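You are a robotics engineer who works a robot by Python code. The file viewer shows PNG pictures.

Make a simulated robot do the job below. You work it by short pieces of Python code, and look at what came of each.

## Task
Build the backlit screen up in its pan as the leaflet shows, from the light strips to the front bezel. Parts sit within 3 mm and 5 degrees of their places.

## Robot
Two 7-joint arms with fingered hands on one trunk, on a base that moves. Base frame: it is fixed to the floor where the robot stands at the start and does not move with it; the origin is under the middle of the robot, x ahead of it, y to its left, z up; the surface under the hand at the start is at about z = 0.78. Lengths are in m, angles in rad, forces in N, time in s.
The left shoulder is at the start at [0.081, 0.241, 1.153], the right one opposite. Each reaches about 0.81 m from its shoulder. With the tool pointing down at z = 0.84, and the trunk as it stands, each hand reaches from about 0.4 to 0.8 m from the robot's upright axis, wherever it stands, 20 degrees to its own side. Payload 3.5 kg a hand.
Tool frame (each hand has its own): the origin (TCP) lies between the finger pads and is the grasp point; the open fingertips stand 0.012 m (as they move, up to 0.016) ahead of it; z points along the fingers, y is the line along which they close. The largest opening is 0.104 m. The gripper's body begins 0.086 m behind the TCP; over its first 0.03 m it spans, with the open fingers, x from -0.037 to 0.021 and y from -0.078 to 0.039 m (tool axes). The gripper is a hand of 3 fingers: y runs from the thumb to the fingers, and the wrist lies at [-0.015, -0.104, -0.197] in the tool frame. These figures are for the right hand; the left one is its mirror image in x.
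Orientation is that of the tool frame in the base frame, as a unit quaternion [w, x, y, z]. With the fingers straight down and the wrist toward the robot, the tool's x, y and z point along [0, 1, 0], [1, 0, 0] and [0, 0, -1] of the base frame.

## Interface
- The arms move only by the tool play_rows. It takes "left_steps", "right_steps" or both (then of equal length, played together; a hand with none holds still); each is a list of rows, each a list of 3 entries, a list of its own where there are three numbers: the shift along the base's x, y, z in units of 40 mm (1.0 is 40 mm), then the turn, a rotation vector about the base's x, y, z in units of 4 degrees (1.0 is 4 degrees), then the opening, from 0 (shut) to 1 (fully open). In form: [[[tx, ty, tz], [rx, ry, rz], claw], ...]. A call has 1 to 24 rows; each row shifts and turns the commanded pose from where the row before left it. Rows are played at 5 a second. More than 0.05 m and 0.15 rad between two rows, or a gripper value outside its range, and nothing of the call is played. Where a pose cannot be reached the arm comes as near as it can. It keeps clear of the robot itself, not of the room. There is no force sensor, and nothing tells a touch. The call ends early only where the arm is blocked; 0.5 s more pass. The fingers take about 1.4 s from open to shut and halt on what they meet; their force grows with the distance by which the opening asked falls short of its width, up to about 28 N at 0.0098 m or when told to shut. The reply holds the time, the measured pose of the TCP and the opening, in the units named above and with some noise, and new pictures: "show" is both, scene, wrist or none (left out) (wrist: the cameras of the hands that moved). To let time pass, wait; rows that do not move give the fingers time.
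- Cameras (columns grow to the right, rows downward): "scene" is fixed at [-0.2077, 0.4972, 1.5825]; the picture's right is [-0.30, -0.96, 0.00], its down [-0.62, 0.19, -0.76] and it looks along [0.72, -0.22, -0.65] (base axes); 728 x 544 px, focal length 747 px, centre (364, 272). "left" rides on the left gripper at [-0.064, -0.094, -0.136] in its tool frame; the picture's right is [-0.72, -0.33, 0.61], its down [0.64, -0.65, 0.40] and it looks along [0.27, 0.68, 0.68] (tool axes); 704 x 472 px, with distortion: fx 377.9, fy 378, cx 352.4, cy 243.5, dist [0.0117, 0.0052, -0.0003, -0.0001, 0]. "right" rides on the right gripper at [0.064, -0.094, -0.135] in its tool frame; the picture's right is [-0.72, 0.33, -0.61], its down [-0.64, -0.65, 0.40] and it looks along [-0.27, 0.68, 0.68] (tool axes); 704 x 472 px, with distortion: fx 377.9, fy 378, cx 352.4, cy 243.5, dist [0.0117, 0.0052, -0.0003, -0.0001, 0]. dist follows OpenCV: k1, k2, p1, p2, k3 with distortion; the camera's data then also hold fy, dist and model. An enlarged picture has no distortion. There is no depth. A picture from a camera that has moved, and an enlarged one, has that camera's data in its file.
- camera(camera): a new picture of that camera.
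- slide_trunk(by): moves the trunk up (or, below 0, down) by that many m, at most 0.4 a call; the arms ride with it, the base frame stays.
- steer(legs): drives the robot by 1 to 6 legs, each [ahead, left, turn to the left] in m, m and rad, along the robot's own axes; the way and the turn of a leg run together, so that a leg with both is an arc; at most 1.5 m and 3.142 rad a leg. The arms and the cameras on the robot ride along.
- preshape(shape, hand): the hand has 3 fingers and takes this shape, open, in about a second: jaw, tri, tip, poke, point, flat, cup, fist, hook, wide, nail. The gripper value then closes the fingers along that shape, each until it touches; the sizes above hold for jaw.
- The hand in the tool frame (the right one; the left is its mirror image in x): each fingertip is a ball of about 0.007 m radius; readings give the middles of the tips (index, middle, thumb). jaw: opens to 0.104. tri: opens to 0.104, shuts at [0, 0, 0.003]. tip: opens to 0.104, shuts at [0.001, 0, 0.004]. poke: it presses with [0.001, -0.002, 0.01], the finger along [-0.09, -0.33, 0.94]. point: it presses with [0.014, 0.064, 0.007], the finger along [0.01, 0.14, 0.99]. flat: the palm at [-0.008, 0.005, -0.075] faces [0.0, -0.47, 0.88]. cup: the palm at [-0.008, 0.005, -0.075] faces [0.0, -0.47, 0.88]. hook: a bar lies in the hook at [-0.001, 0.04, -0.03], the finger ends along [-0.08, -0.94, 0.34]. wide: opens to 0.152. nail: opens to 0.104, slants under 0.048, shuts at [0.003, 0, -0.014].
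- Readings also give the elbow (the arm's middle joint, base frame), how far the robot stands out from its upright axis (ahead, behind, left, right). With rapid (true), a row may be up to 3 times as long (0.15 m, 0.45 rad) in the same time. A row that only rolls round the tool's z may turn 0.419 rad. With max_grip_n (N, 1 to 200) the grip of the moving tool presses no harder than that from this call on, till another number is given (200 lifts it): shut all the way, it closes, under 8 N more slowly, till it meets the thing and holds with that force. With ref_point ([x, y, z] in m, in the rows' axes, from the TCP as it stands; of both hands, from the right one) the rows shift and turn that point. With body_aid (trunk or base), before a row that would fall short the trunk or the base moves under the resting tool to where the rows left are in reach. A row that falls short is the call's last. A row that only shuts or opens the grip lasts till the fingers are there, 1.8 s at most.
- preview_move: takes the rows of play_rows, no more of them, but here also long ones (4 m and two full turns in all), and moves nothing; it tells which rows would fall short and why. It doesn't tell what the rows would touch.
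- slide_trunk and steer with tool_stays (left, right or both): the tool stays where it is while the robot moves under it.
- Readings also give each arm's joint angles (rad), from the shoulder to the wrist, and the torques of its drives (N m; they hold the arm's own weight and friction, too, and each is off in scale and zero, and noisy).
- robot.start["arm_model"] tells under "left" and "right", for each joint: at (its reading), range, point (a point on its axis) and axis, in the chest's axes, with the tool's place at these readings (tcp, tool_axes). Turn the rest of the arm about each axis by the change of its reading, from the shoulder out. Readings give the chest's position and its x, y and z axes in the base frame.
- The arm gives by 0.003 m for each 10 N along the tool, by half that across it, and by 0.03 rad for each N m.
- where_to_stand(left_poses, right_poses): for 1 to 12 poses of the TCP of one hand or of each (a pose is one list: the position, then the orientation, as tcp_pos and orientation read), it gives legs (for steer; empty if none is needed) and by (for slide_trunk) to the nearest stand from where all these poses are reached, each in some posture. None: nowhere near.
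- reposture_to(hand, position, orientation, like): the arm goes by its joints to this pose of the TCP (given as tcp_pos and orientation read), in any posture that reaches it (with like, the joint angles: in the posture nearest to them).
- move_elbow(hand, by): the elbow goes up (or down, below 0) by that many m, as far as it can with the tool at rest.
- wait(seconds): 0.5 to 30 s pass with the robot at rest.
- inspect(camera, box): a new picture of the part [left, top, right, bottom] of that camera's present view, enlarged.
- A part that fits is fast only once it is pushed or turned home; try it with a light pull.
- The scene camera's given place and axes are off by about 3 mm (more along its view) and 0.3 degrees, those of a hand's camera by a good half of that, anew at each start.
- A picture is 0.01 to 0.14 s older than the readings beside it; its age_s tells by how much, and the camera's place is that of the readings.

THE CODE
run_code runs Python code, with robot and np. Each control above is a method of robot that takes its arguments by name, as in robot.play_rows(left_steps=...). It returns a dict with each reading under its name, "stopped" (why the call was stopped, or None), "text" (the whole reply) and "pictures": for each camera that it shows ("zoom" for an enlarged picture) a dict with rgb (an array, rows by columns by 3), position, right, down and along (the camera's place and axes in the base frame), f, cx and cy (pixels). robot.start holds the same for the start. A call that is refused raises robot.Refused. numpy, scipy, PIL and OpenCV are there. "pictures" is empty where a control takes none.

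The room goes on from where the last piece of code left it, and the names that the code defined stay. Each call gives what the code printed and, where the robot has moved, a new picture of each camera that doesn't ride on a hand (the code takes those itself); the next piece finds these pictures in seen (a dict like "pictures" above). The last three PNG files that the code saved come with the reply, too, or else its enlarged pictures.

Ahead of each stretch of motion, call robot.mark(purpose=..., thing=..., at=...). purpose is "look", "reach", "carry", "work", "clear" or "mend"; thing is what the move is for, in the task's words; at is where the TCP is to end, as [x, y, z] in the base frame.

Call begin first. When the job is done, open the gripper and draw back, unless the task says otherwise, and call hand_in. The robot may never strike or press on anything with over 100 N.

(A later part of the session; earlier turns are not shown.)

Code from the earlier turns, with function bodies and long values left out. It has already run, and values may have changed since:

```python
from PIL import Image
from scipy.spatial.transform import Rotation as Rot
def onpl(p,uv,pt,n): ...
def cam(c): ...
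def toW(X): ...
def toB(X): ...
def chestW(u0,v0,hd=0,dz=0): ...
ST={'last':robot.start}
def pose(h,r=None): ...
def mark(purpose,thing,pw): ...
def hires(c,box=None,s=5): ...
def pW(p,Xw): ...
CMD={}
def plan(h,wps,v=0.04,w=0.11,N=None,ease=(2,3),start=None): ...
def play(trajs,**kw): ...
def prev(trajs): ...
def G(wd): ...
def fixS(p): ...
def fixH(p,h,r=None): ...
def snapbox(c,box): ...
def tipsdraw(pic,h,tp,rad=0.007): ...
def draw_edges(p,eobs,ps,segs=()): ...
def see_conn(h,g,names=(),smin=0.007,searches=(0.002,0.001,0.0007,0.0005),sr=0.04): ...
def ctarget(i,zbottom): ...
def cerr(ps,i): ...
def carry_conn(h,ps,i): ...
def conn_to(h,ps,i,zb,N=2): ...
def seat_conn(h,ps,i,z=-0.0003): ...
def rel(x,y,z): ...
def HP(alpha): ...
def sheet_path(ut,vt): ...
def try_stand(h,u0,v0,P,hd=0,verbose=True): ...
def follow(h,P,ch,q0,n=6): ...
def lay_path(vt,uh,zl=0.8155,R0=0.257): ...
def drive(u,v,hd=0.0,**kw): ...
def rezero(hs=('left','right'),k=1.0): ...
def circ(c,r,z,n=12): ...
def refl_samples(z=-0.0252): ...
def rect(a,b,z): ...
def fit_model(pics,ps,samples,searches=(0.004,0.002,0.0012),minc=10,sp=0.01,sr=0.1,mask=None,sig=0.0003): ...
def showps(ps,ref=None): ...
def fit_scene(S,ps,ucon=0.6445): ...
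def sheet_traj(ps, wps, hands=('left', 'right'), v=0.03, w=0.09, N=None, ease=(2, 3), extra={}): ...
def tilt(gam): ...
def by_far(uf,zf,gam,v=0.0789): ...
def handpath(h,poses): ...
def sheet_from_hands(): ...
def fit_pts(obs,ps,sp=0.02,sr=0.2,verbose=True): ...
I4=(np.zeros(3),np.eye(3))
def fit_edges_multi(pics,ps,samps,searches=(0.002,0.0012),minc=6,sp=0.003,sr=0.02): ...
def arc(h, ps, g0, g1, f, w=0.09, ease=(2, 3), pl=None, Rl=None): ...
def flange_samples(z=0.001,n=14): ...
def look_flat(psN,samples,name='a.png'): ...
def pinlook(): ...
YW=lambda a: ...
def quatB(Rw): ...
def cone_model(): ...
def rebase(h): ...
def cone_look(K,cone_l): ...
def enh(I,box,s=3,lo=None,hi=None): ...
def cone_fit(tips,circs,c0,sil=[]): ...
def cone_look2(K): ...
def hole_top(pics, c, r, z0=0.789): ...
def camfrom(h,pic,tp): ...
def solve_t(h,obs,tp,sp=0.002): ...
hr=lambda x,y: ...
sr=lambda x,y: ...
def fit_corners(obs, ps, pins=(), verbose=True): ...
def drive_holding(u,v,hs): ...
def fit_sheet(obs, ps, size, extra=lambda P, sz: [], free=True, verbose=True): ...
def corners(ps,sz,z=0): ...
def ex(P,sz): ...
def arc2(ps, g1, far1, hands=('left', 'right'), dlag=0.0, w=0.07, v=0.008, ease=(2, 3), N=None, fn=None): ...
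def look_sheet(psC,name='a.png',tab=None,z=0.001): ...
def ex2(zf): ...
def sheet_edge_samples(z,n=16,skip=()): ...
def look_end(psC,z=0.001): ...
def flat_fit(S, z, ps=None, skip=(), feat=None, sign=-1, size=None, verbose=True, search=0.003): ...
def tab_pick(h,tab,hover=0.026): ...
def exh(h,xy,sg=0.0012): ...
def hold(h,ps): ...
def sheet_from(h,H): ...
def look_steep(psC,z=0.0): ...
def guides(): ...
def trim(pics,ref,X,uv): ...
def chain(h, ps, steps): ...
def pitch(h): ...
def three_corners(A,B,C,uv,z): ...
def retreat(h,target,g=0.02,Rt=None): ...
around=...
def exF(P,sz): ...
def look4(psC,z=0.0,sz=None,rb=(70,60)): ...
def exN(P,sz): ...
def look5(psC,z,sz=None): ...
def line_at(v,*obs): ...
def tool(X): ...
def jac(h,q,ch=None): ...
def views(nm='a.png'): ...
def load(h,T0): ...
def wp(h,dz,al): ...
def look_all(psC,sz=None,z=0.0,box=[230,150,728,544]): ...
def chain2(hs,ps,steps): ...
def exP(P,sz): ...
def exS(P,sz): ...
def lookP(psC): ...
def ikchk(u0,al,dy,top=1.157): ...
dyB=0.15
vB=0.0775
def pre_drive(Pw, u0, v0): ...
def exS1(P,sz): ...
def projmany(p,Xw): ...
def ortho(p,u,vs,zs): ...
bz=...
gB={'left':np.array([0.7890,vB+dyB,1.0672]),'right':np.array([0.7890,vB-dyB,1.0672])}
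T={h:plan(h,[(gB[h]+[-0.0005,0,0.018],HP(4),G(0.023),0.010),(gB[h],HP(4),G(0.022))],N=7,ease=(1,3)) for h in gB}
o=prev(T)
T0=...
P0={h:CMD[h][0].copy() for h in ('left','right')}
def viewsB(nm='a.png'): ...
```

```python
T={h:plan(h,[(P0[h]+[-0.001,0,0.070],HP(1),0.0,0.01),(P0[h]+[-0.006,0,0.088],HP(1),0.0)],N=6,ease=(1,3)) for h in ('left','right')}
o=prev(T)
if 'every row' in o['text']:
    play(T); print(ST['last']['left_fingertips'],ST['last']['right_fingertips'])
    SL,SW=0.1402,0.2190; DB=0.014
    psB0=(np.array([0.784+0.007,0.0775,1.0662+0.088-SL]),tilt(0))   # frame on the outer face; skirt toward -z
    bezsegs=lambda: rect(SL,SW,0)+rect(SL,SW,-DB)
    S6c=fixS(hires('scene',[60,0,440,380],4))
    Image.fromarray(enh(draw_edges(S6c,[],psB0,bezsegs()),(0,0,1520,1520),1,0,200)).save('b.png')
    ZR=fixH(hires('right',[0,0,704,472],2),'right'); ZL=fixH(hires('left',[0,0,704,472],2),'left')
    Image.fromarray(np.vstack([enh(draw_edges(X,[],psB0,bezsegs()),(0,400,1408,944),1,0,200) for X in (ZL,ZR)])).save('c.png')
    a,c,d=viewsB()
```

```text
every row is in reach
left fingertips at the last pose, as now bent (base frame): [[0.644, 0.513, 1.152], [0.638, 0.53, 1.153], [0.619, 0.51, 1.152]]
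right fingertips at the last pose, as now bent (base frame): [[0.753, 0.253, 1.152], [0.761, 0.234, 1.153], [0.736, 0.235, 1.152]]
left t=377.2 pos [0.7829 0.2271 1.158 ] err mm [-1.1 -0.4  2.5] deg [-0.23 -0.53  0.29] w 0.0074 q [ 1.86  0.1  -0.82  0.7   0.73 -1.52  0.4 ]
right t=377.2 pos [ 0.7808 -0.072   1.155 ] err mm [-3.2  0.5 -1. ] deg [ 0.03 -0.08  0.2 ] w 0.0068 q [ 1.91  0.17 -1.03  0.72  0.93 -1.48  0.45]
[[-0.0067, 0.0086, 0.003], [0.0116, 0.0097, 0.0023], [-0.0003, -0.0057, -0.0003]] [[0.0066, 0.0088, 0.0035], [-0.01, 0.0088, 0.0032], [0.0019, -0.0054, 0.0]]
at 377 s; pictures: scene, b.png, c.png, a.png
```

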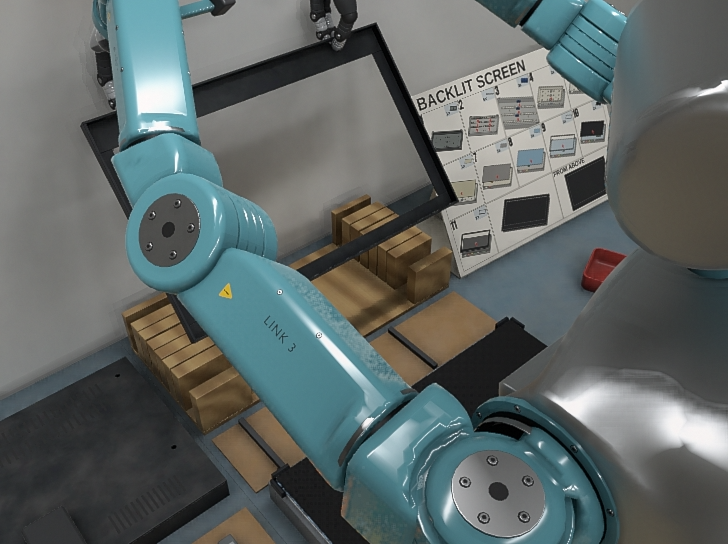

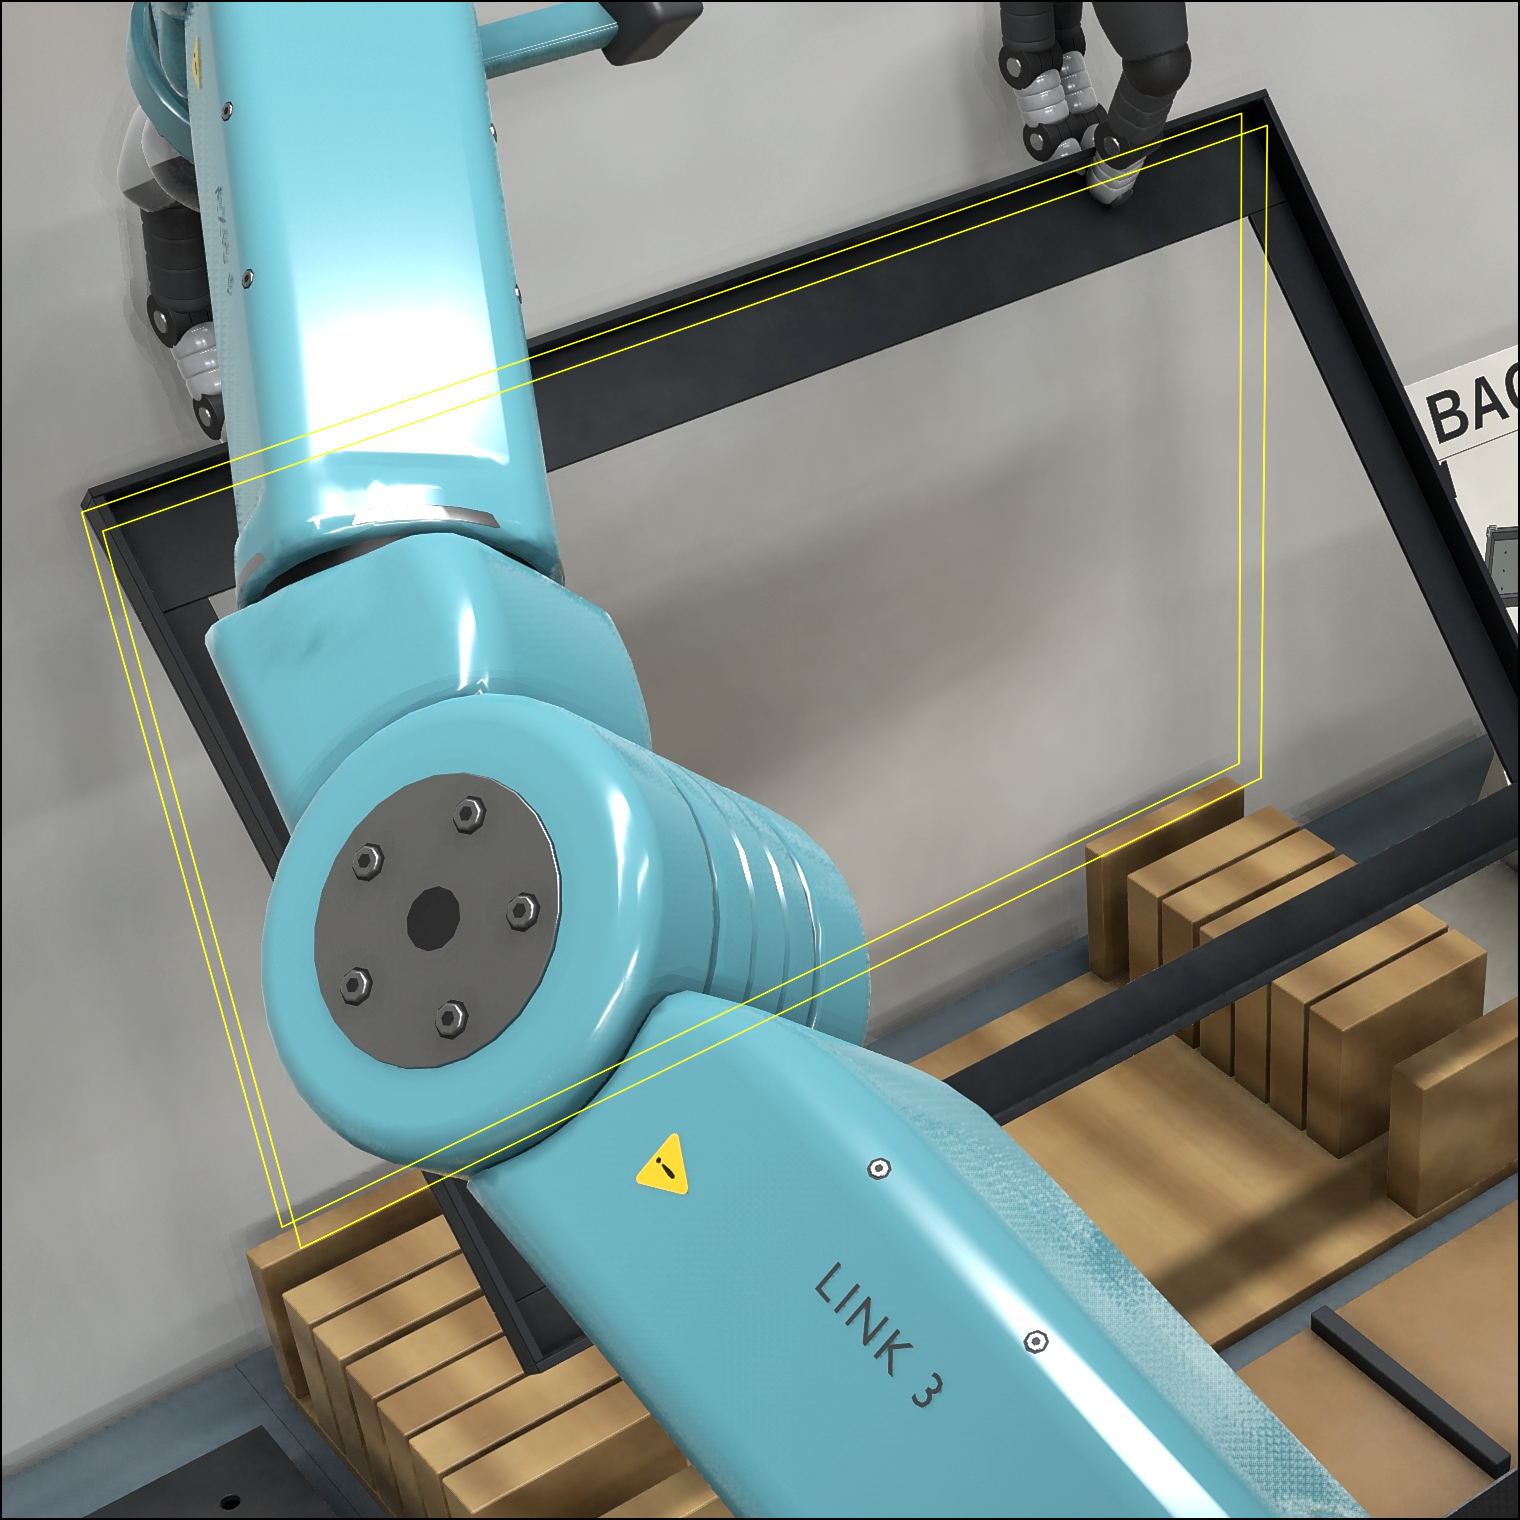

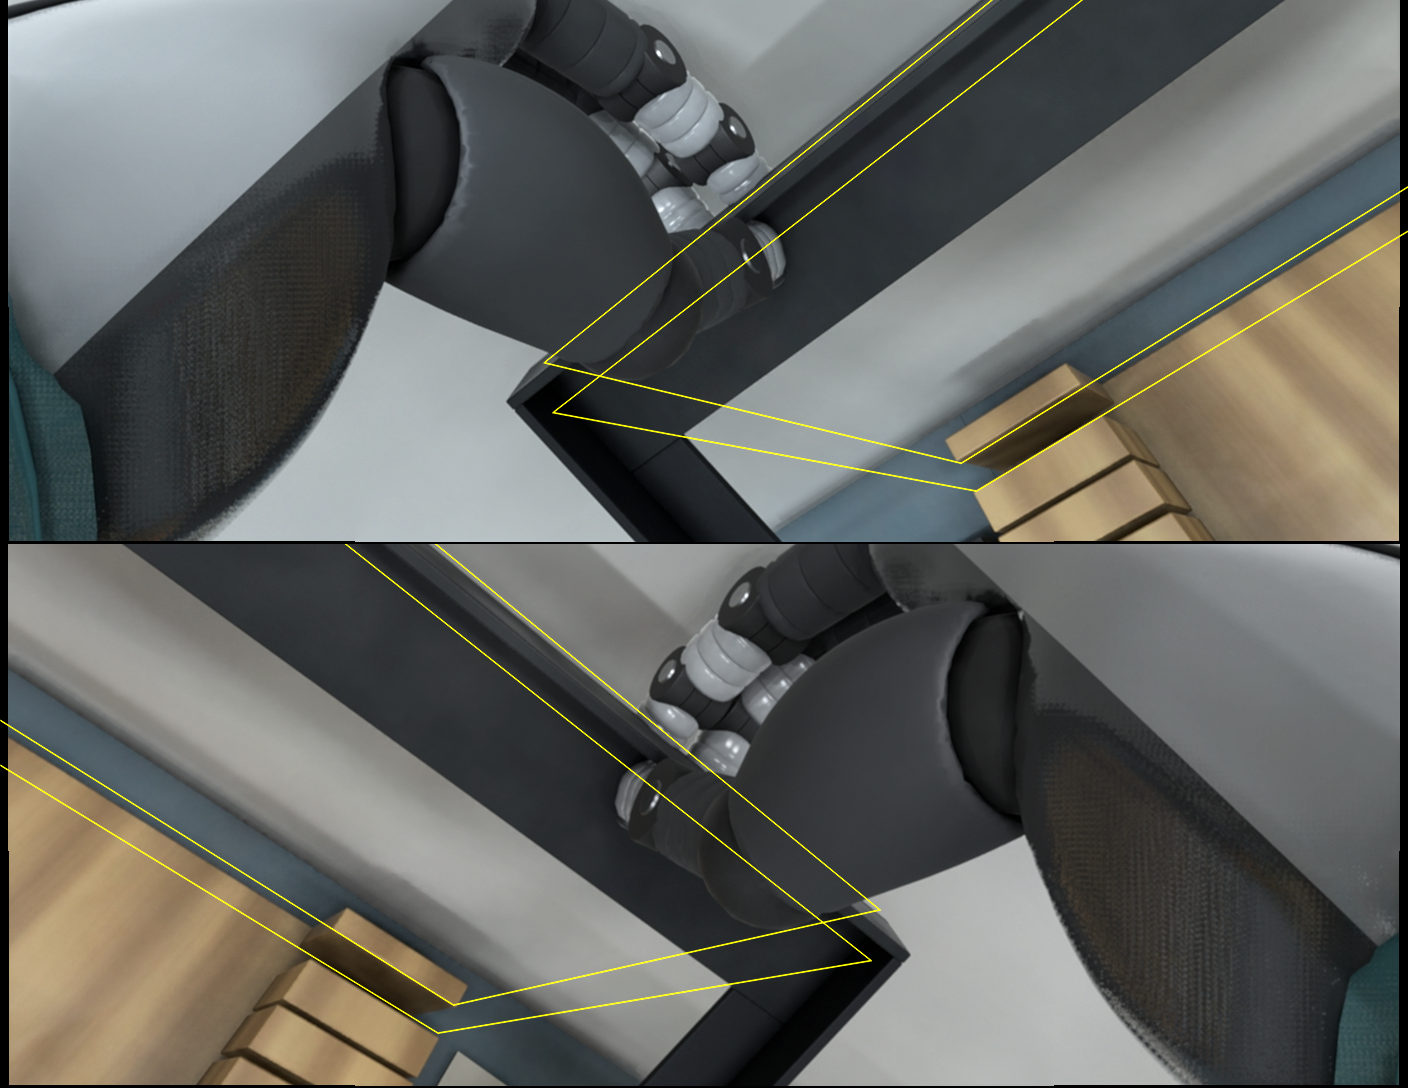

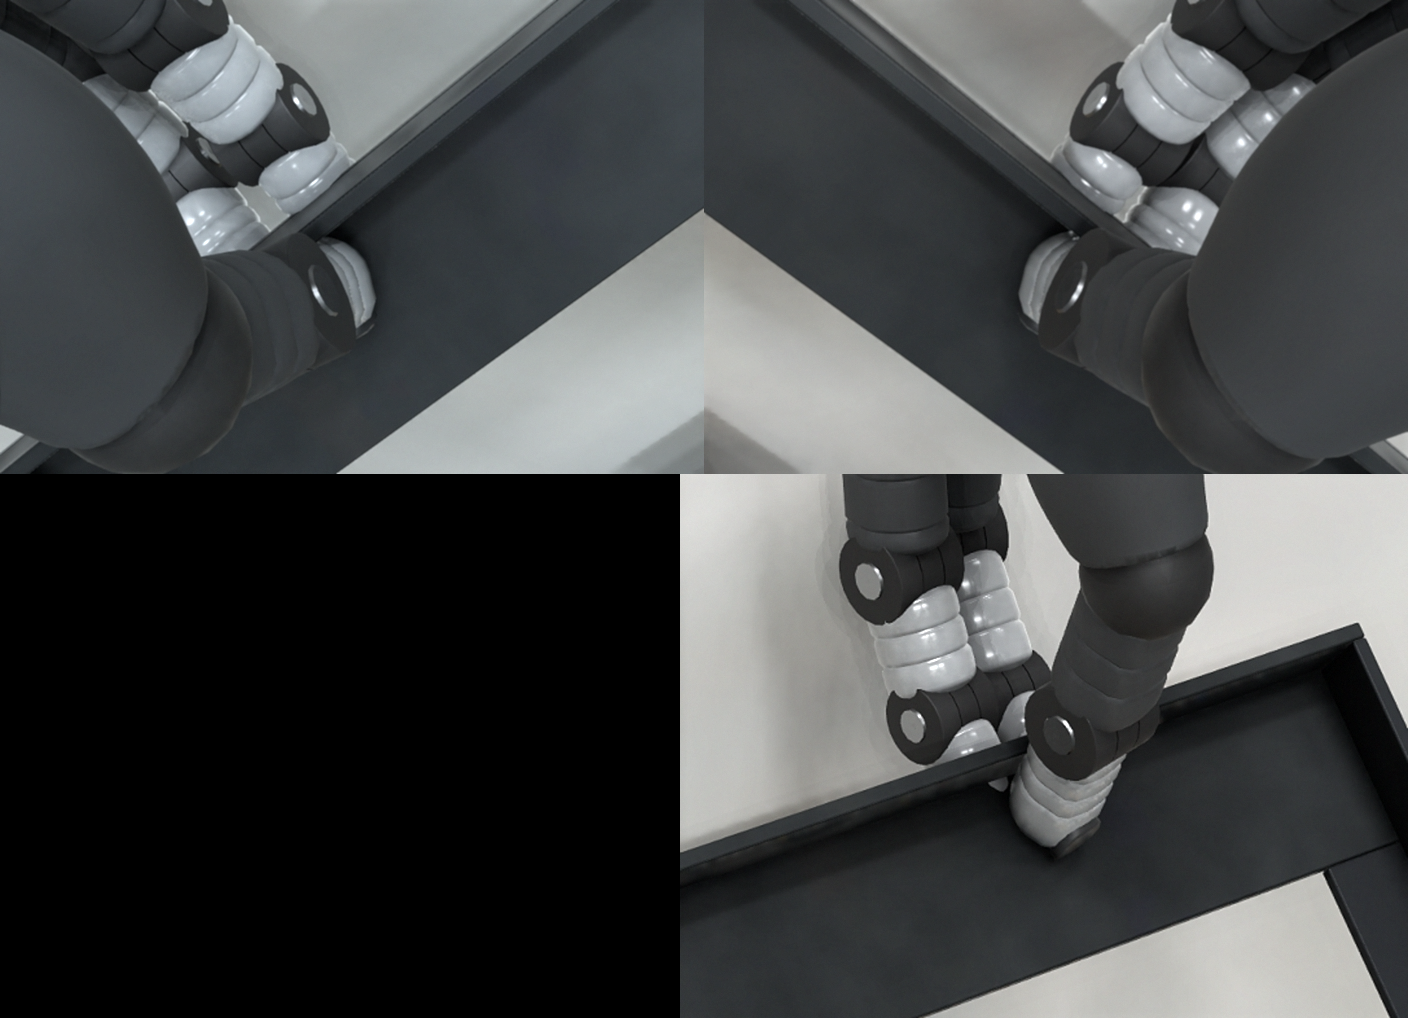

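```python
C1=fixS(snapbox('scene',[70,110,120,160])); C2=fixS(snapbox('scene',[355,10,405,60])); C3=fixS(snapbox('scene',[170,305,220,355])); C4=fixS(snapbox('scene',[420,170,470,220]))
Image.fromarray(np.vstack([np.hstack([enh(X['rgb'],(0,0,728,544),1,0,110) for X in (C1,C2)]),np.hstack([enh(X['rgb'],(0,0,728,544),1,0,110) for X in (C3,C4)])])).save('a.png')
print(C1['rgb'].shape)
```

```text
(544, 728, 3)
at 377 s; pictures: a.png
```

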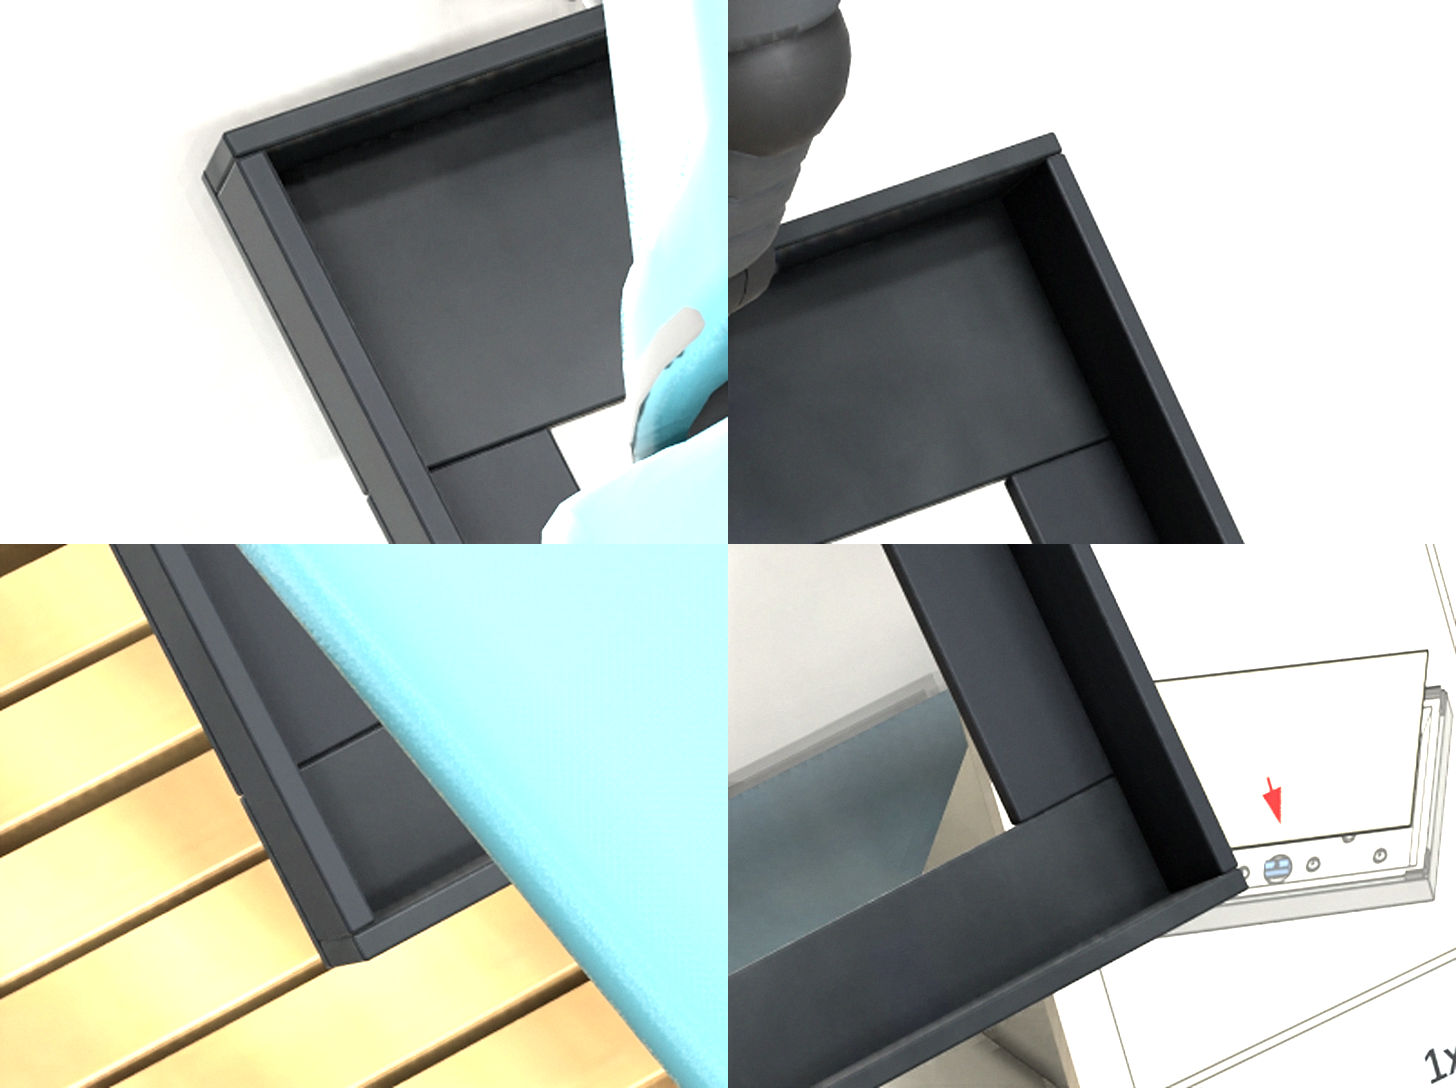

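```python
obs=[(C1,(-1,1,-DB),(225,133)),(C1,(-1,1,0),(202,177)),(C2,(-1,-1,-DB),(326,132)),(C3,(1,1,-DB),(365,417)),(C3,(1,1,0),(330,424)),(C4,(1,-1,-DB),(522,343)),(ZL,(-1,1,-DB),(507,801)),(ZR,(-1,-1,-DB),(910,811))]
R0=tilt(-38); ps0=(np.array([0.788,0.0775,1.156])+R0@np.array([SL,0,0]),R0)
psB,szB=fit_sheet(obs,ps0,(SL,SW)); corners(psB,szB,0)
def tipsin(h,ps,ext=0.0):
    tp=pose(h); return np.round([(ps[1].T@(tp[0]+tp[1]@(np.array(t)+[0,0,ext])-ps[0])+[SL,0,0])*1e3 for t in ST['last'][h+'_fingertips']],1)
for h in ('left','right'): print(h,'TCP',np.round((psB[1].T@(pose(h)[0]-psB[0])+[SL,0,0])*1e3,1),'tips',tipsin(h,psB,0.001).tolist())
pl=lambda pic,uv,z: np.round((psB[1].T@(toW(onpl(pic,uv,toB(psB[0]+psB[1][:,2]*z),toB(psB[1][:,2])))-psB[0]))*1e3,1)
print('rim inner corners',pl(C1,(266,151),-DB),pl(C2,(318,158),-DB),pl(C3,(374,377),-DB),pl(C4,(495,329),-DB))
print('window corners',pl(C1,(551,429),0),pl(C2,(276,481),0),pl(C4,(287,280),-0.002))
print('inner face corners',pl(C2,(276,196),-0.002),pl(C4,(441,347),-0.002))
```

```text
res sigma [-0.6  0.1  0.4 -0.8 -0.3 -0.3 -0.4 -0.7 -1.  -0.7  1.3  1.6  2.2  1.8  1.1 -1.4] size [0.1398 0.2185]
   farL [0.6014 0.2972 0.9498]
   farR [ 0.5997 -0.1397  0.9507]
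   nearL [0.788  0.2969 1.158 ]
   nearR [ 0.7864 -0.14    1.1589]
   tilt YXZ [131.87   0.24   0.06]
left TCP [  3.8 148.6  -3.5] tips [[0.7, 142.0, 5.6], [-0.4, 160.3, 5.8], [8.2, 148.2, -7.1]]
right TCP [   7.1 -150.5   -1.8] tips [[4.4, -143.8, 7.6], [4.1, -160.4, 7.6], [11.5, -148.6, -5.1]]
rim inner corners [-136.7  215.3  -14. ] [-136.9 -215.6  -14. ] [136.7 215.6 -14. ] [ 135.9 -215.2  -14. ]
window corners [-102.9  197.7    0. ] [-102.9 -198.1    0. ] [ 118.1 -196.6   -2. ]
inner face corners [-136.9 -216.1   -2. ] [ 135.6 -215.1   -2. ]
at 377 s; pictures: none, as the robot has not moved
```

```python
SL,SW=0.1399,0.2187; HANDS=('left','right')
HS={h:hold(h,psB) for h in HANDS}
GU,GZ=0.470,0.8237
def engaged(gam,s,off=0.0,v=0.0789):
    R=tilt(gam); f=np.array([GU,v,GZ])+R@np.array([0.003+s,0,0.002+off]); return by_far(f[0],f[2],gam,v)
poses=[by_far(0.39,0.875,0),by_far(0.465,0.865,28),engaged(45,0.016,0.016),engaged(50,0.014,0.016),engaged(50,0.014),engaged(55,0.012),engaged(60,0.010),engaged(65,0.008)]
for u0 in (-0.26,-0.30,-0.36):
  for h in ('left',):
    q=ST['last'][h+'_joint angles']; P=[(CMD[h][0]-[0.069-u0,0,0],CMD[h][1])]+handpath(h,poses)
    o=follow(h,P,chestW(u0,0.0775),q)
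    print(u0,h); [print('  ',np.round(p[0],3),round(np.degrees(np.arctan2(p[1][0,2],-p[1][2,2]))),x) for p,x in zip(P,o)]
am=robot.start['arm_model']['left']; print(am['joints'] if 'joints' in am else am)
```

```text
-0.26 left
   [0.455 0.227 1.156] 1 (array([ 1.92,  0.14, -0.98,  0.68,  0.88, -1.49,  0.43]), np.float64(0.0), np.float64(0.51), array([0.12, 0.34, 1.22]))
   [0.389 0.228 1.15 ] 43 (array([ 1.61,  0.67, -1.17,  1.96,  0.3 , -1.36,  1.18]), np.float64(0.0), np.float64(0.55), array([0.07, 0.49, 1.13]))
   [0.335 0.228 1.108] 71 (array([ 1.24,  0.77, -1.3 ,  2.21, -0.63, -1.34,  1.5 ]), np.float64(0.0), np.float64(0.3), array([0.03, 0.51, 1.05]))
   [0.301 0.228 1.017] 88 (array([ 0.86,  0.71, -1.35,  1.97, -1.4 , -1.34,  1.86]), np.float64(0.0), np.float64(0.55), array([-0.02,  0.49,  0.97]))
   [0.283 0.228 1.003] 93 (array([ 0.71,  0.67, -1.25,  1.9 , -1.61, -1.33,  1.94]), np.float64(0.0), np.float64(0.61), array([-0.04,  0.48,  0.94]))
   [0.273 0.228 0.99 ] 93 (array([ 0.61,  0.65, -1.18,  1.89, -1.69, -1.29,  1.96]), np.float64(0.0), np.float64(0.62), array([-0.06,  0.48,  0.93]))
   [0.257 0.228 0.974] 98 (array([ 0.55,  0.61, -1.16,  1.79, -1.86, -1.35,  2.06]), np.float64(0.0), np.float64(0.66), array([-0.07,  0.47,  0.91]))
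   [0.243 0.228 0.956] 103 (array([ 0.51,  0.57, -1.16,  1.67, -2.  , -1.44,  2.16]), np.float64(0.0), np.float64(0.57), array([-0.08,  0.46,  0.9 ]))
   [0.231 0.228 0.936] 108 (array([ 0.49,  0.51, -1.16,  1.52, -2.12, -1.55,  2.25]), np.float64(0.0), np.float64(0.46), array([-0.08,  0.44,  0.89]))
-0.3 left
   [0.415 0.227 1.156] 1 (array([ 1.92,  0.14, -0.98,  0.68,  0.88, -1.49,  0.43]), np.float64(0.0), np.float64(0.51), array([0.08, 0.34, 1.22]))
   [0.389 0.228 1.15 ] 43 (array([ 1.6 ,  0.61, -1.15,  1.79,  0.28, -1.25,  1.12]), np.float64(0.0), np.float64(0.73), array([0.04, 0.47, 1.13]))
   [0.335 0.228 1.108] 71 (array([ 1.22,  0.72, -1.23,  2.06, -0.63, -1.22,  1.52]), np.float64(0.0), np.float64(0.46), array([0.  , 0.5 , 1.04]))
   [0.301 0.228 1.017] 88 (array([ 0.89,  0.65, -1.29,  1.83, -1.39, -1.26,  1.93]), np.float64(0.0), np.float64(0.69), array([-0.04,  0.48,  0.97]))
   [0.283 0.228 1.003] 93 (array([ 0.78,  0.62, -1.23,  1.76, -1.58, -1.28,  2.01]), np.float64(0.0), np.float64(0.73), array([-0.06,  0.47,  0.94]))
   [0.273 0.228 0.99 ] 93 (array([ 0.7 ,  0.61, -1.18,  1.76, -1.65, -1.26,  2.03]), np.float64(0.0), np.float64(0.75), array([-0.07,  0.47,  0.93]))
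   [0.257 0.228 0.974] 98 (array([ 0.65,  0.57, -1.17,  1.66, -1.81, -1.33,  2.13]), np.float64(0.0), np.float64(0.68), array([-0.08,  0.46,  0.92]))
   [0.243 0.228 0.956] 103 (array([ 0.61,  0.52, -1.18,  1.54, -1.95, -1.43,  2.23]), np.float64(0.0), np.float64(0.58), array([-0.09,  0.45,  0.91]))
   [0.231 0.228 0.936] 108 (array([ 0.59,  0.46, -1.18,  1.39, -2.06, -1.54,  2.32]), np.float64(0.0), np.float64(0.47), array([-0.09,  0.43,  0.9 ]))
-0.36 left
   [0.355 0.227 1.156] 1 (array([ 1.92,  0.14, -0.98,  0.68,  0.88, -1.49,  0.43]), np.float64(0.0), np.float64(0.51), array([0.02, 0.34, 1.22]))
   [0.389 0.228 1.15 ] 43 (array([ 1.61,  0.49, -1.13,  1.48,  0.28, -1.07,  1.03]), np.float64(0.0), np.float64(0.89), array([0.  , 0.44, 1.13]))
   [0.335 0.228 1.108] 71 (array([ 1.21,  0.61, -1.13,  1.8 , -0.65, -1.03,  1.53]), np.float64(0.0), np.float64(0.72), array([-0.04,  0.47,  1.03]))
   [0.301 0.228 1.017] 88 (array([ 0.93,  0.54, -1.19,  1.58, -1.42, -1.12,  2.05]), np.float64(0.0), np.float64(0.88), array([-0.08,  0.45,  0.96]))
   [0.283 0.228 1.003] 93 (array([ 0.87,  0.52, -1.19,  1.52, -1.59, -1.19,  2.14]), np.float64(0.0), np.float64(0.81), array([-0.09,  0.44,  0.95]))
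   [0.273 0.228 0.99 ] 93 (array([ 0.82,  0.52, -1.17,  1.53, -1.63, -1.2 ,  2.15]), np.float64(0.0), np.float64(0.81), array([-0.1 ,  0.44,  0.94]))
   [0.257 0.228 0.974] 98 (array([ 0.78,  0.48, -1.19,  1.43, -1.77, -1.3 ,  2.25]), np.float64(0.0), np.float64(0.71), array([-0.11,  0.43,  0.93]))
   [0.243 0.228 0.956] 103 (array([ 0.76,  0.43, -1.21,  1.3 , -1.88, -1.42,  2.35]), np.float64(0.0), np.float64(0.59), array([-0.11,  0.42,  0.92]))
   [0.231 0.228 0.936] 108 (array([ 0.75,  0.36, -1.22,  1.13, -1.98, -1.55,  2.45]), np.float64(0.0), np.float64(0.46), array([-0.11,  0.4 ,  0.91]))
{'at': [0.09355, 1.24302, 1.12085, 2.13454, 1.55334, -2.00992, 0.29252], 'range': [[-1.15192, 2.96706], [-0.40143, 2.56563], [-2.56563, 2.56563], [0.03491, 2.51327], [-2.86234, 2.86234], [-2.00713, 2.00713], [-3.00197, 3.00197]], 'point': [[0.02, 0.1735, 0.0], [0.02, 0.2405, 0.0], [0.0227, 0.3262, -0.029], [0.0392, 0.5344, -0.0711], [0.0706, 0.5386, 0.017], [0.1241, 0.4892, 0.1917], [0.1642, 0.4892, 0.1541]], 'axis': [[0.0, -1.0, 0.0], [0.9956, 0.0, 0.0934], [-0.0301, -0.9468, 0.3205], [0.935, -0.14, -0.3259], [-0.2827, 0.2609, -0.923], [-0.1979, -0.9575, -0.21], [-0.7294, 0.0007, 0.6841]], 'slides': [False, False, False, False, False, False, False], 'tcp': [0.2607, 0.474, 0.0152], 'tool_axes': [[0.0006, 1.0, -0.0004], [0.9853, -0.0006, 0.1708], [0.1708, -0.0005, -0.9853]]}
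at 377 s; pictures: none, as the robot has not moved
```

```python
drive_holding(-0.30,0.0775,HANDS)
ps=sheet_from_hands(); corners(ps,(SL,SW))
T,psC=sheet_traj(ps,[by_far(0.385,0.875,0)+(0.05,),by_far(0.475,0.868,30)+(0.03,),engaged(50,0.014,0.030)],hands=HANDS,v=0.035,w=0.10)
lo=[(np.round(CMD['left'][0]*0+((t[0]-(t[1]@HS['left'][1].T)@HS['left'][0])+(t[1]@HS['left'][1].T)@np.array([SL,0,-DB]))[[0,2]][0],3)[0],round(float(((t[0]-(t[1]@HS['left'][1].T)@HS['left'][0])+(t[1]@HS['left'][1].T)@np.array([SL,0,-DB]))[2]),3)) for t in T['left']]
print([(float(a),b) for a,b in lo])
o=prev(T); print(len(T['left']))
def lookB(psC,near=True):
    P=lambda x,y,z=0: psC[0]+psC[1]@np.array([x*SL,y*SW,z]); segs=rect(SL,SW,0)+rect(SL,SW,-DB)
    pics=[around('scene',P(x,y,-0.007),60,45) for x,y in ((1,1),(1,-1),(-1,1),(-1,-1))]
    Image.fromarray(np.vstack([np.hstack([enh(X['rgb'],(0,0,728,544),1,0,120) for X in pics[k:k+2]]) for k in (0,2)])).save('a.png')
    S=fixS(hires('scene',[230,200,728,544],3)); Image.fromarray(enh(draw_edges(S,[],psC,segs),(0,0,1494,1032),1,0,200)).save('b.png')
    return pics,S
if 'every row' in o['text']:
    play(T); print(pitch('left'),ST['last']['left_fingertips'],ST['last']['right_fingertips'])
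    pics,S=lookB(psC)
    ZR=fixH(hires('right',[0,0,704,472],2),'right'); ZL=fixH(hires('left',[0,0,704,472],2),'left')
    Image.fromarray(np.vstack([enh(X['rgb'],(0,400,1408,944),1,0,200) for X in (ZL,ZR)])).save('c.png')
```

```text
base [-0.2994  0.0809 -0.0115] t 380.0
left [0.4189 0.222  1.1556] meas-cmd mm [0.9 4.3 0.1] [-0.25  0.15  0.57]
right [ 0.414  -0.0776  1.1556] meas-cmd mm [ 2.3  4.7 -0.4] [0.16 0.14 0.57]
common shift mm [3.8 4.5 0. ]
   farL [0.2398 0.295  0.9498]
   farR [ 0.229  -0.1423  0.9506]
   nearL [0.4265 0.2908 1.1581]
   nearR [ 0.4157 -0.1465  1.159 ]
   tilt YXZ [131.88   1.13   0.86]
[(0.23, 0.954), (0.241, 0.945), (0.259, 0.931), (0.278, 0.918), (0.298, 0.906), (0.318, 0.896), (0.337, 0.887), (0.357, 0.88), (0.376, 0.873), (0.396, 0.868), (0.414, 0.864), (0.431, 0.861), (0.446, 0.859), (0.461, 0.856), (0.473, 0.848), (0.483, 0.839), (0.489, 0.833), (0.493, 0.829), (0.495, 0.827)]
every row is in reach
left fingertips at the last pose, as now bent (base frame): [[0.183, 0.32, 1.021], [0.176, 0.334, 1.022], [0.179, 0.324, 1.008]]
right fingertips at the last pose, as now bent (base frame): [[0.296, 0.057, 1.022], [0.303, 0.039, 1.023], [0.296, 0.05, 1.009]]
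19
left t=384.3 pos [0.2896 0.2277 1.0133] err mm [-2.5 -0.3 -0.1] deg [-0.47  0.26 -0.63] w 0.0063 q [ 0.73  0.6  -1.14  1.77 -1.61 -1.21  2.01]
right t=384.3 pos [ 0.2892 -0.0708  1.0136] err mm [-3.   1.3 -1. ] deg [-0.82  0.15  0.71] w 0.0078 q [ 0.89  0.65 -1.35  1.76 -1.52 -1.32  2.03]
92.86955549437413 [[-0.0053, 0.0075, 0.0028], [0.0111, 0.0076, 0.0017], [-0.0007, -0.0067, 0.0006]] [[0.0049, 0.0067, 0.0025], [-0.012, 0.0092, 0.0018], [-0.001, -0.0062, 0.0007]]
at 384 s; pictures: scene, a.png, b.png, c.png
```

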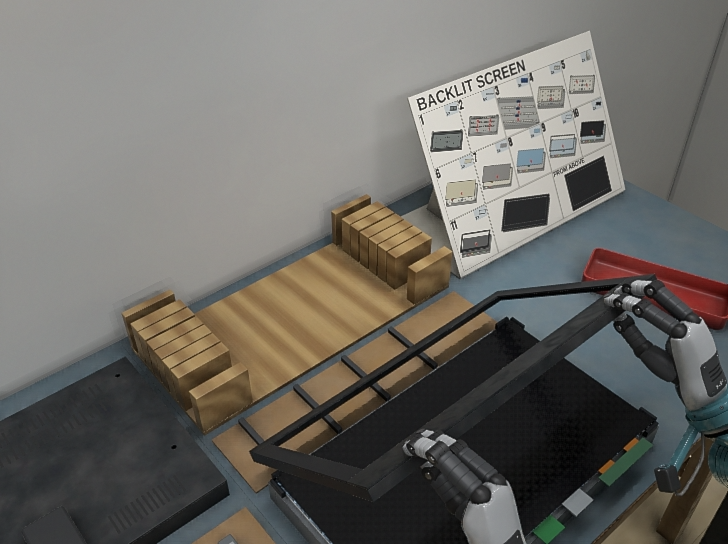

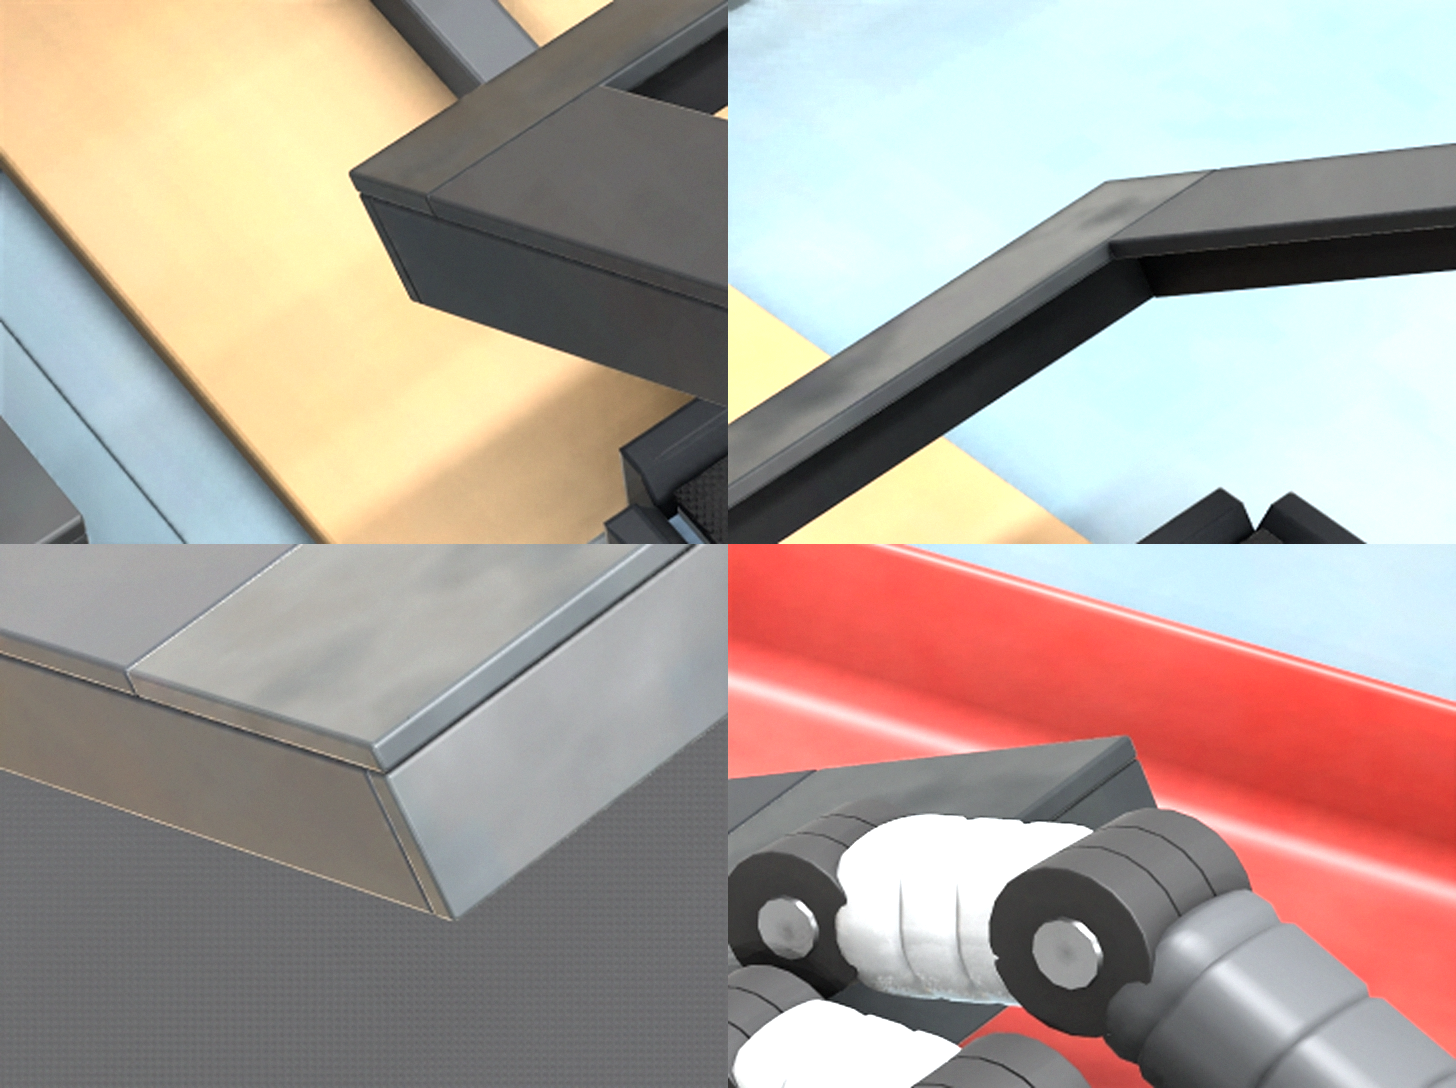

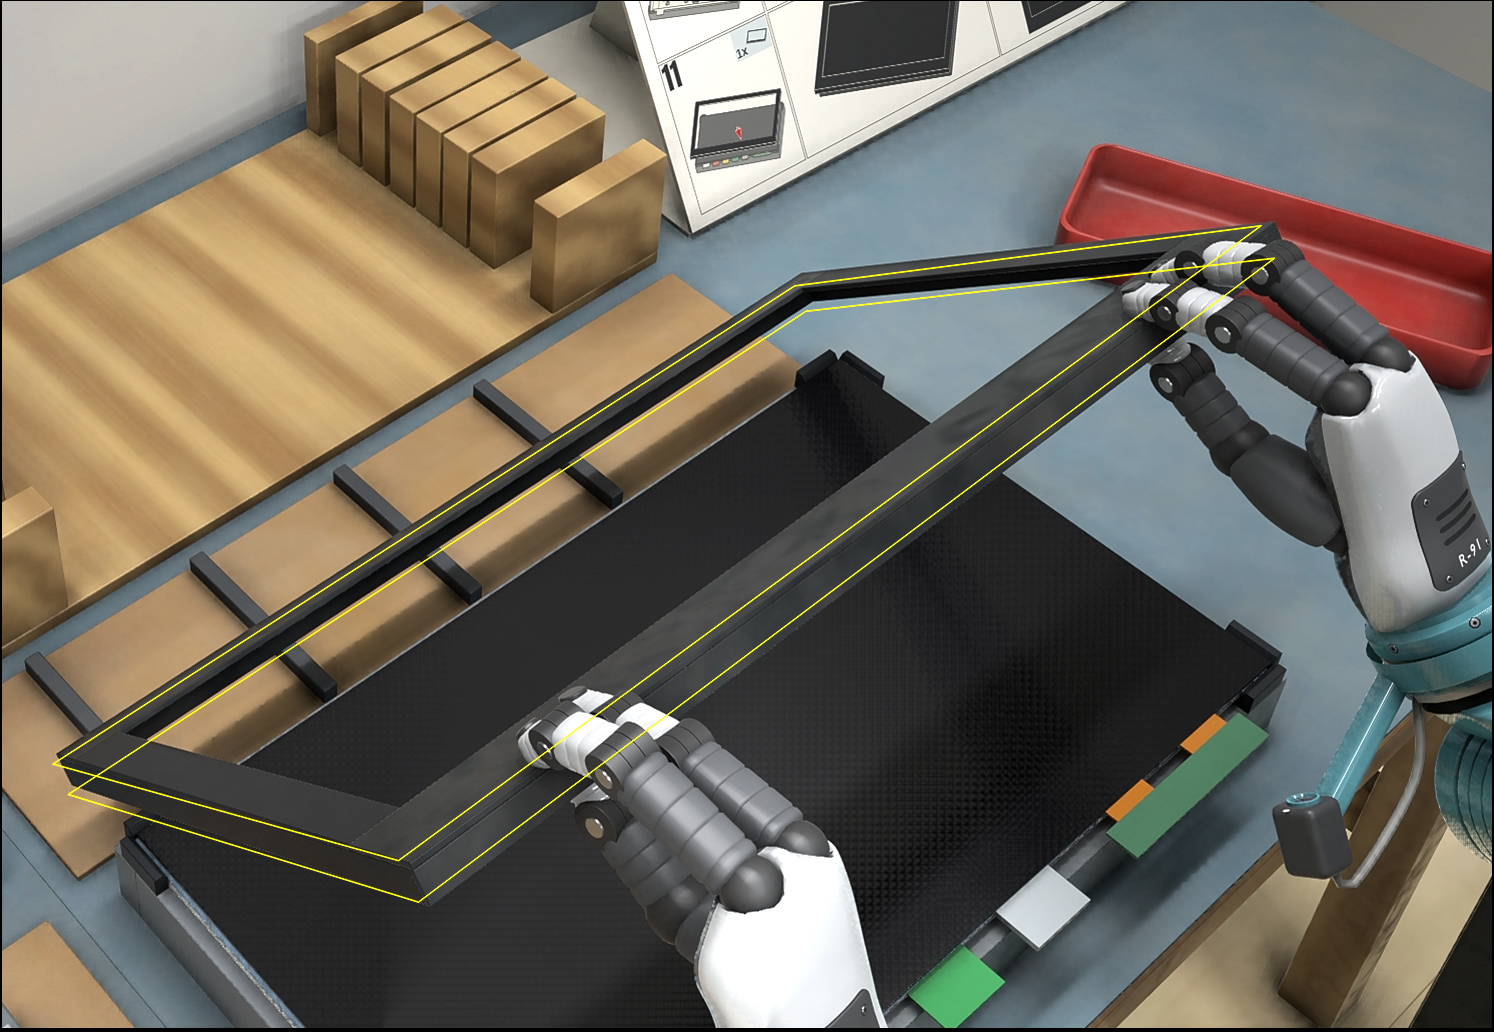

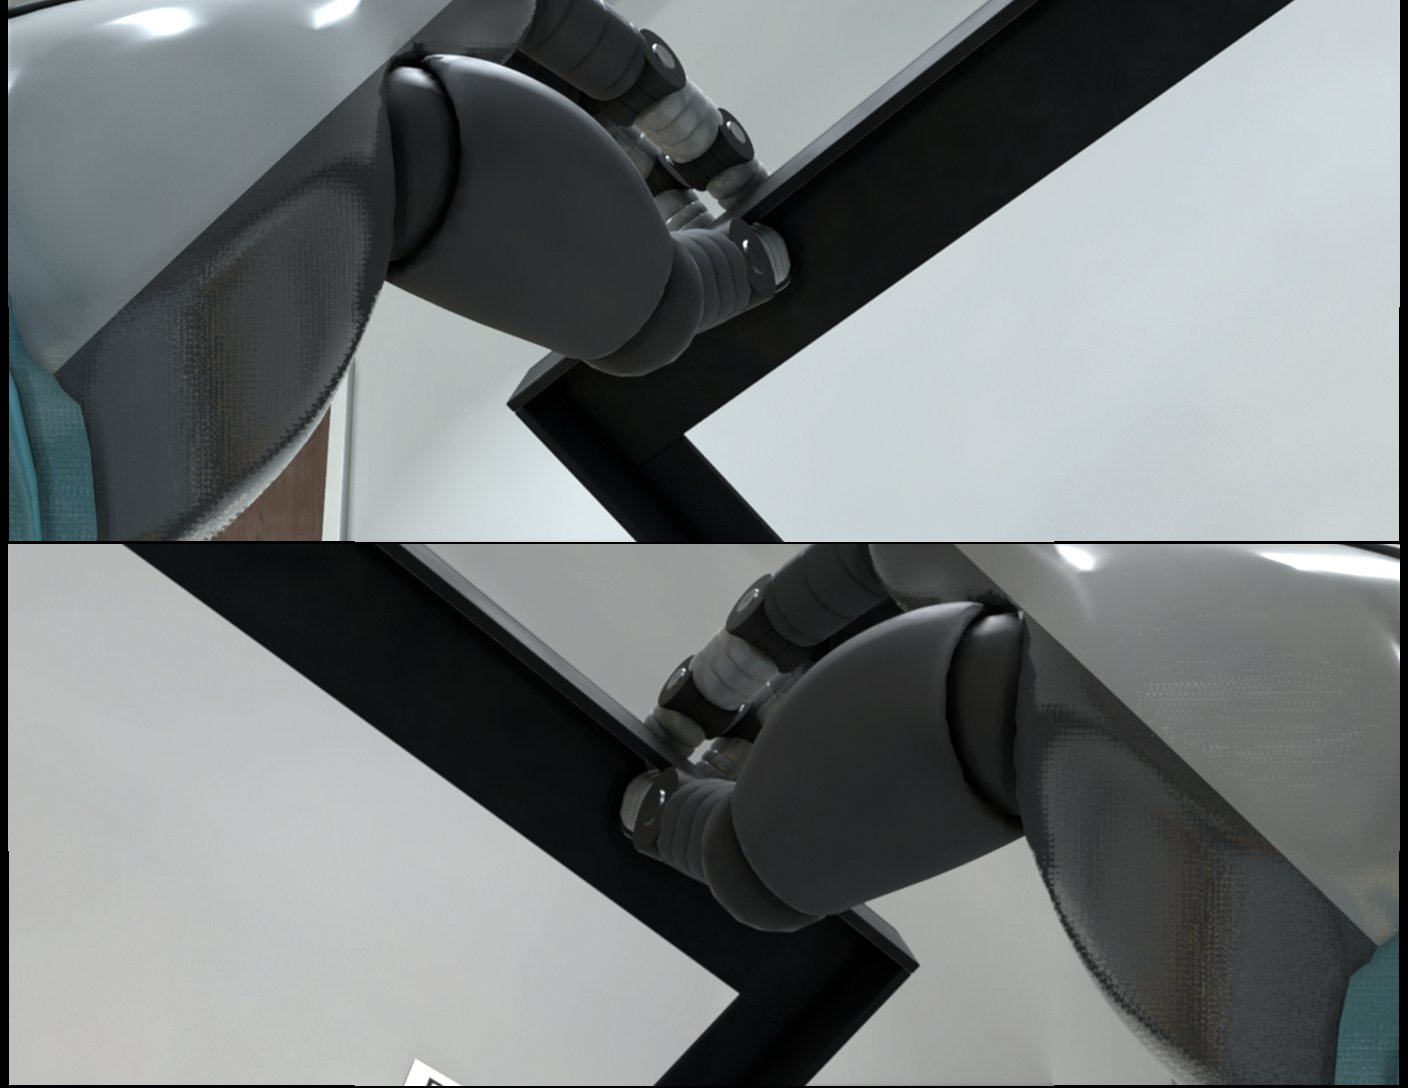

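```python
C1,C2,C3,C4=pics
obs=[(C1,(1,1,0),(349,173)),(C1,(1,1,-DB),(412,300)),(C2,(1,-1,0),(378,182)),(C3,(-1,1,0),(374,204)),(C3,(-1,1,-DB),(453,377)),(C4,(-1,-1,0),(400,192))]
obsH=[(ZL,(-1,1,-DB),(507,805)),(ZR,(-1,-1,-DB),(920,821))]
psB,szB=fit_sheet(obs+obsH,psC,(SL,SW)); corners(psB,szB,0)
for sw in (0.2182,0.2187,0.2192):
    p_,_=fit_sheet(obs,psC,(sw*0.1399/0.2187,sw),free=False,verbose=False); print(sw,'centre',np.round(p_[0],4),'far mid',np.round(p_[0]+p_[1][:,0]*SL,4),np.round(Rot.from_matrix(p_[1]).as_euler('YXZ',degrees=True),2))
print('skirt inner corner farR',np.round((psB[1].T@(toW(onpl(C2,(426,297),toB(psB[0]-psB[1][:,2]*DB),toB(psB[1][:,2])))-psB[0]))*1e3,1))
G1=fixS(snapbox('scene',[262,458,302,498])); G2=fixS(snapbox('scene',[490,308,530,338])); G3=fixS(snapbox('scene',[628,400,668,440]))
Image.fromarray(np.hstack([enh(X['rgb'],(100,0,628,544),1,0,120) for X in (G1,G2,G3)])).save('a.png')
```

```text
res sigma [ 1.5  0.5  0.9 -1.2 -1.1 -0.1 -1.2  1.  -1.  -0.7 -1.1  0.  -1.3 -0.7  1.3  0.6] size [0.1405 0.2193]
   farL [0.5046 0.2943 0.8393]
   farR [ 0.5042 -0.1444  0.8424]
   nearL [0.2864 0.2957 1.0164]
   nearR [ 0.2859 -0.1429  1.0194]
   tilt YXZ [39.04 -0.27 -0.3 ]
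0.2182 centre [0.3924 0.0787 0.934 ] far mid [0.5011 0.0782 0.846 ] [39.02 -0.2  -0.2 ]
0.2187 centre [0.3933 0.0777 0.9325] far mid [0.502  0.0772 0.8445] [39.02 -0.2  -0.2 ]
0.2192 centre [0.3942 0.0766 0.9311] far mid [0.5029 0.0761 0.843 ] [39.02 -0.21 -0.2 ]
skirt inner corner farR [ 134.7 -214.9  -14. ]
at 384 s; pictures: a.png
```

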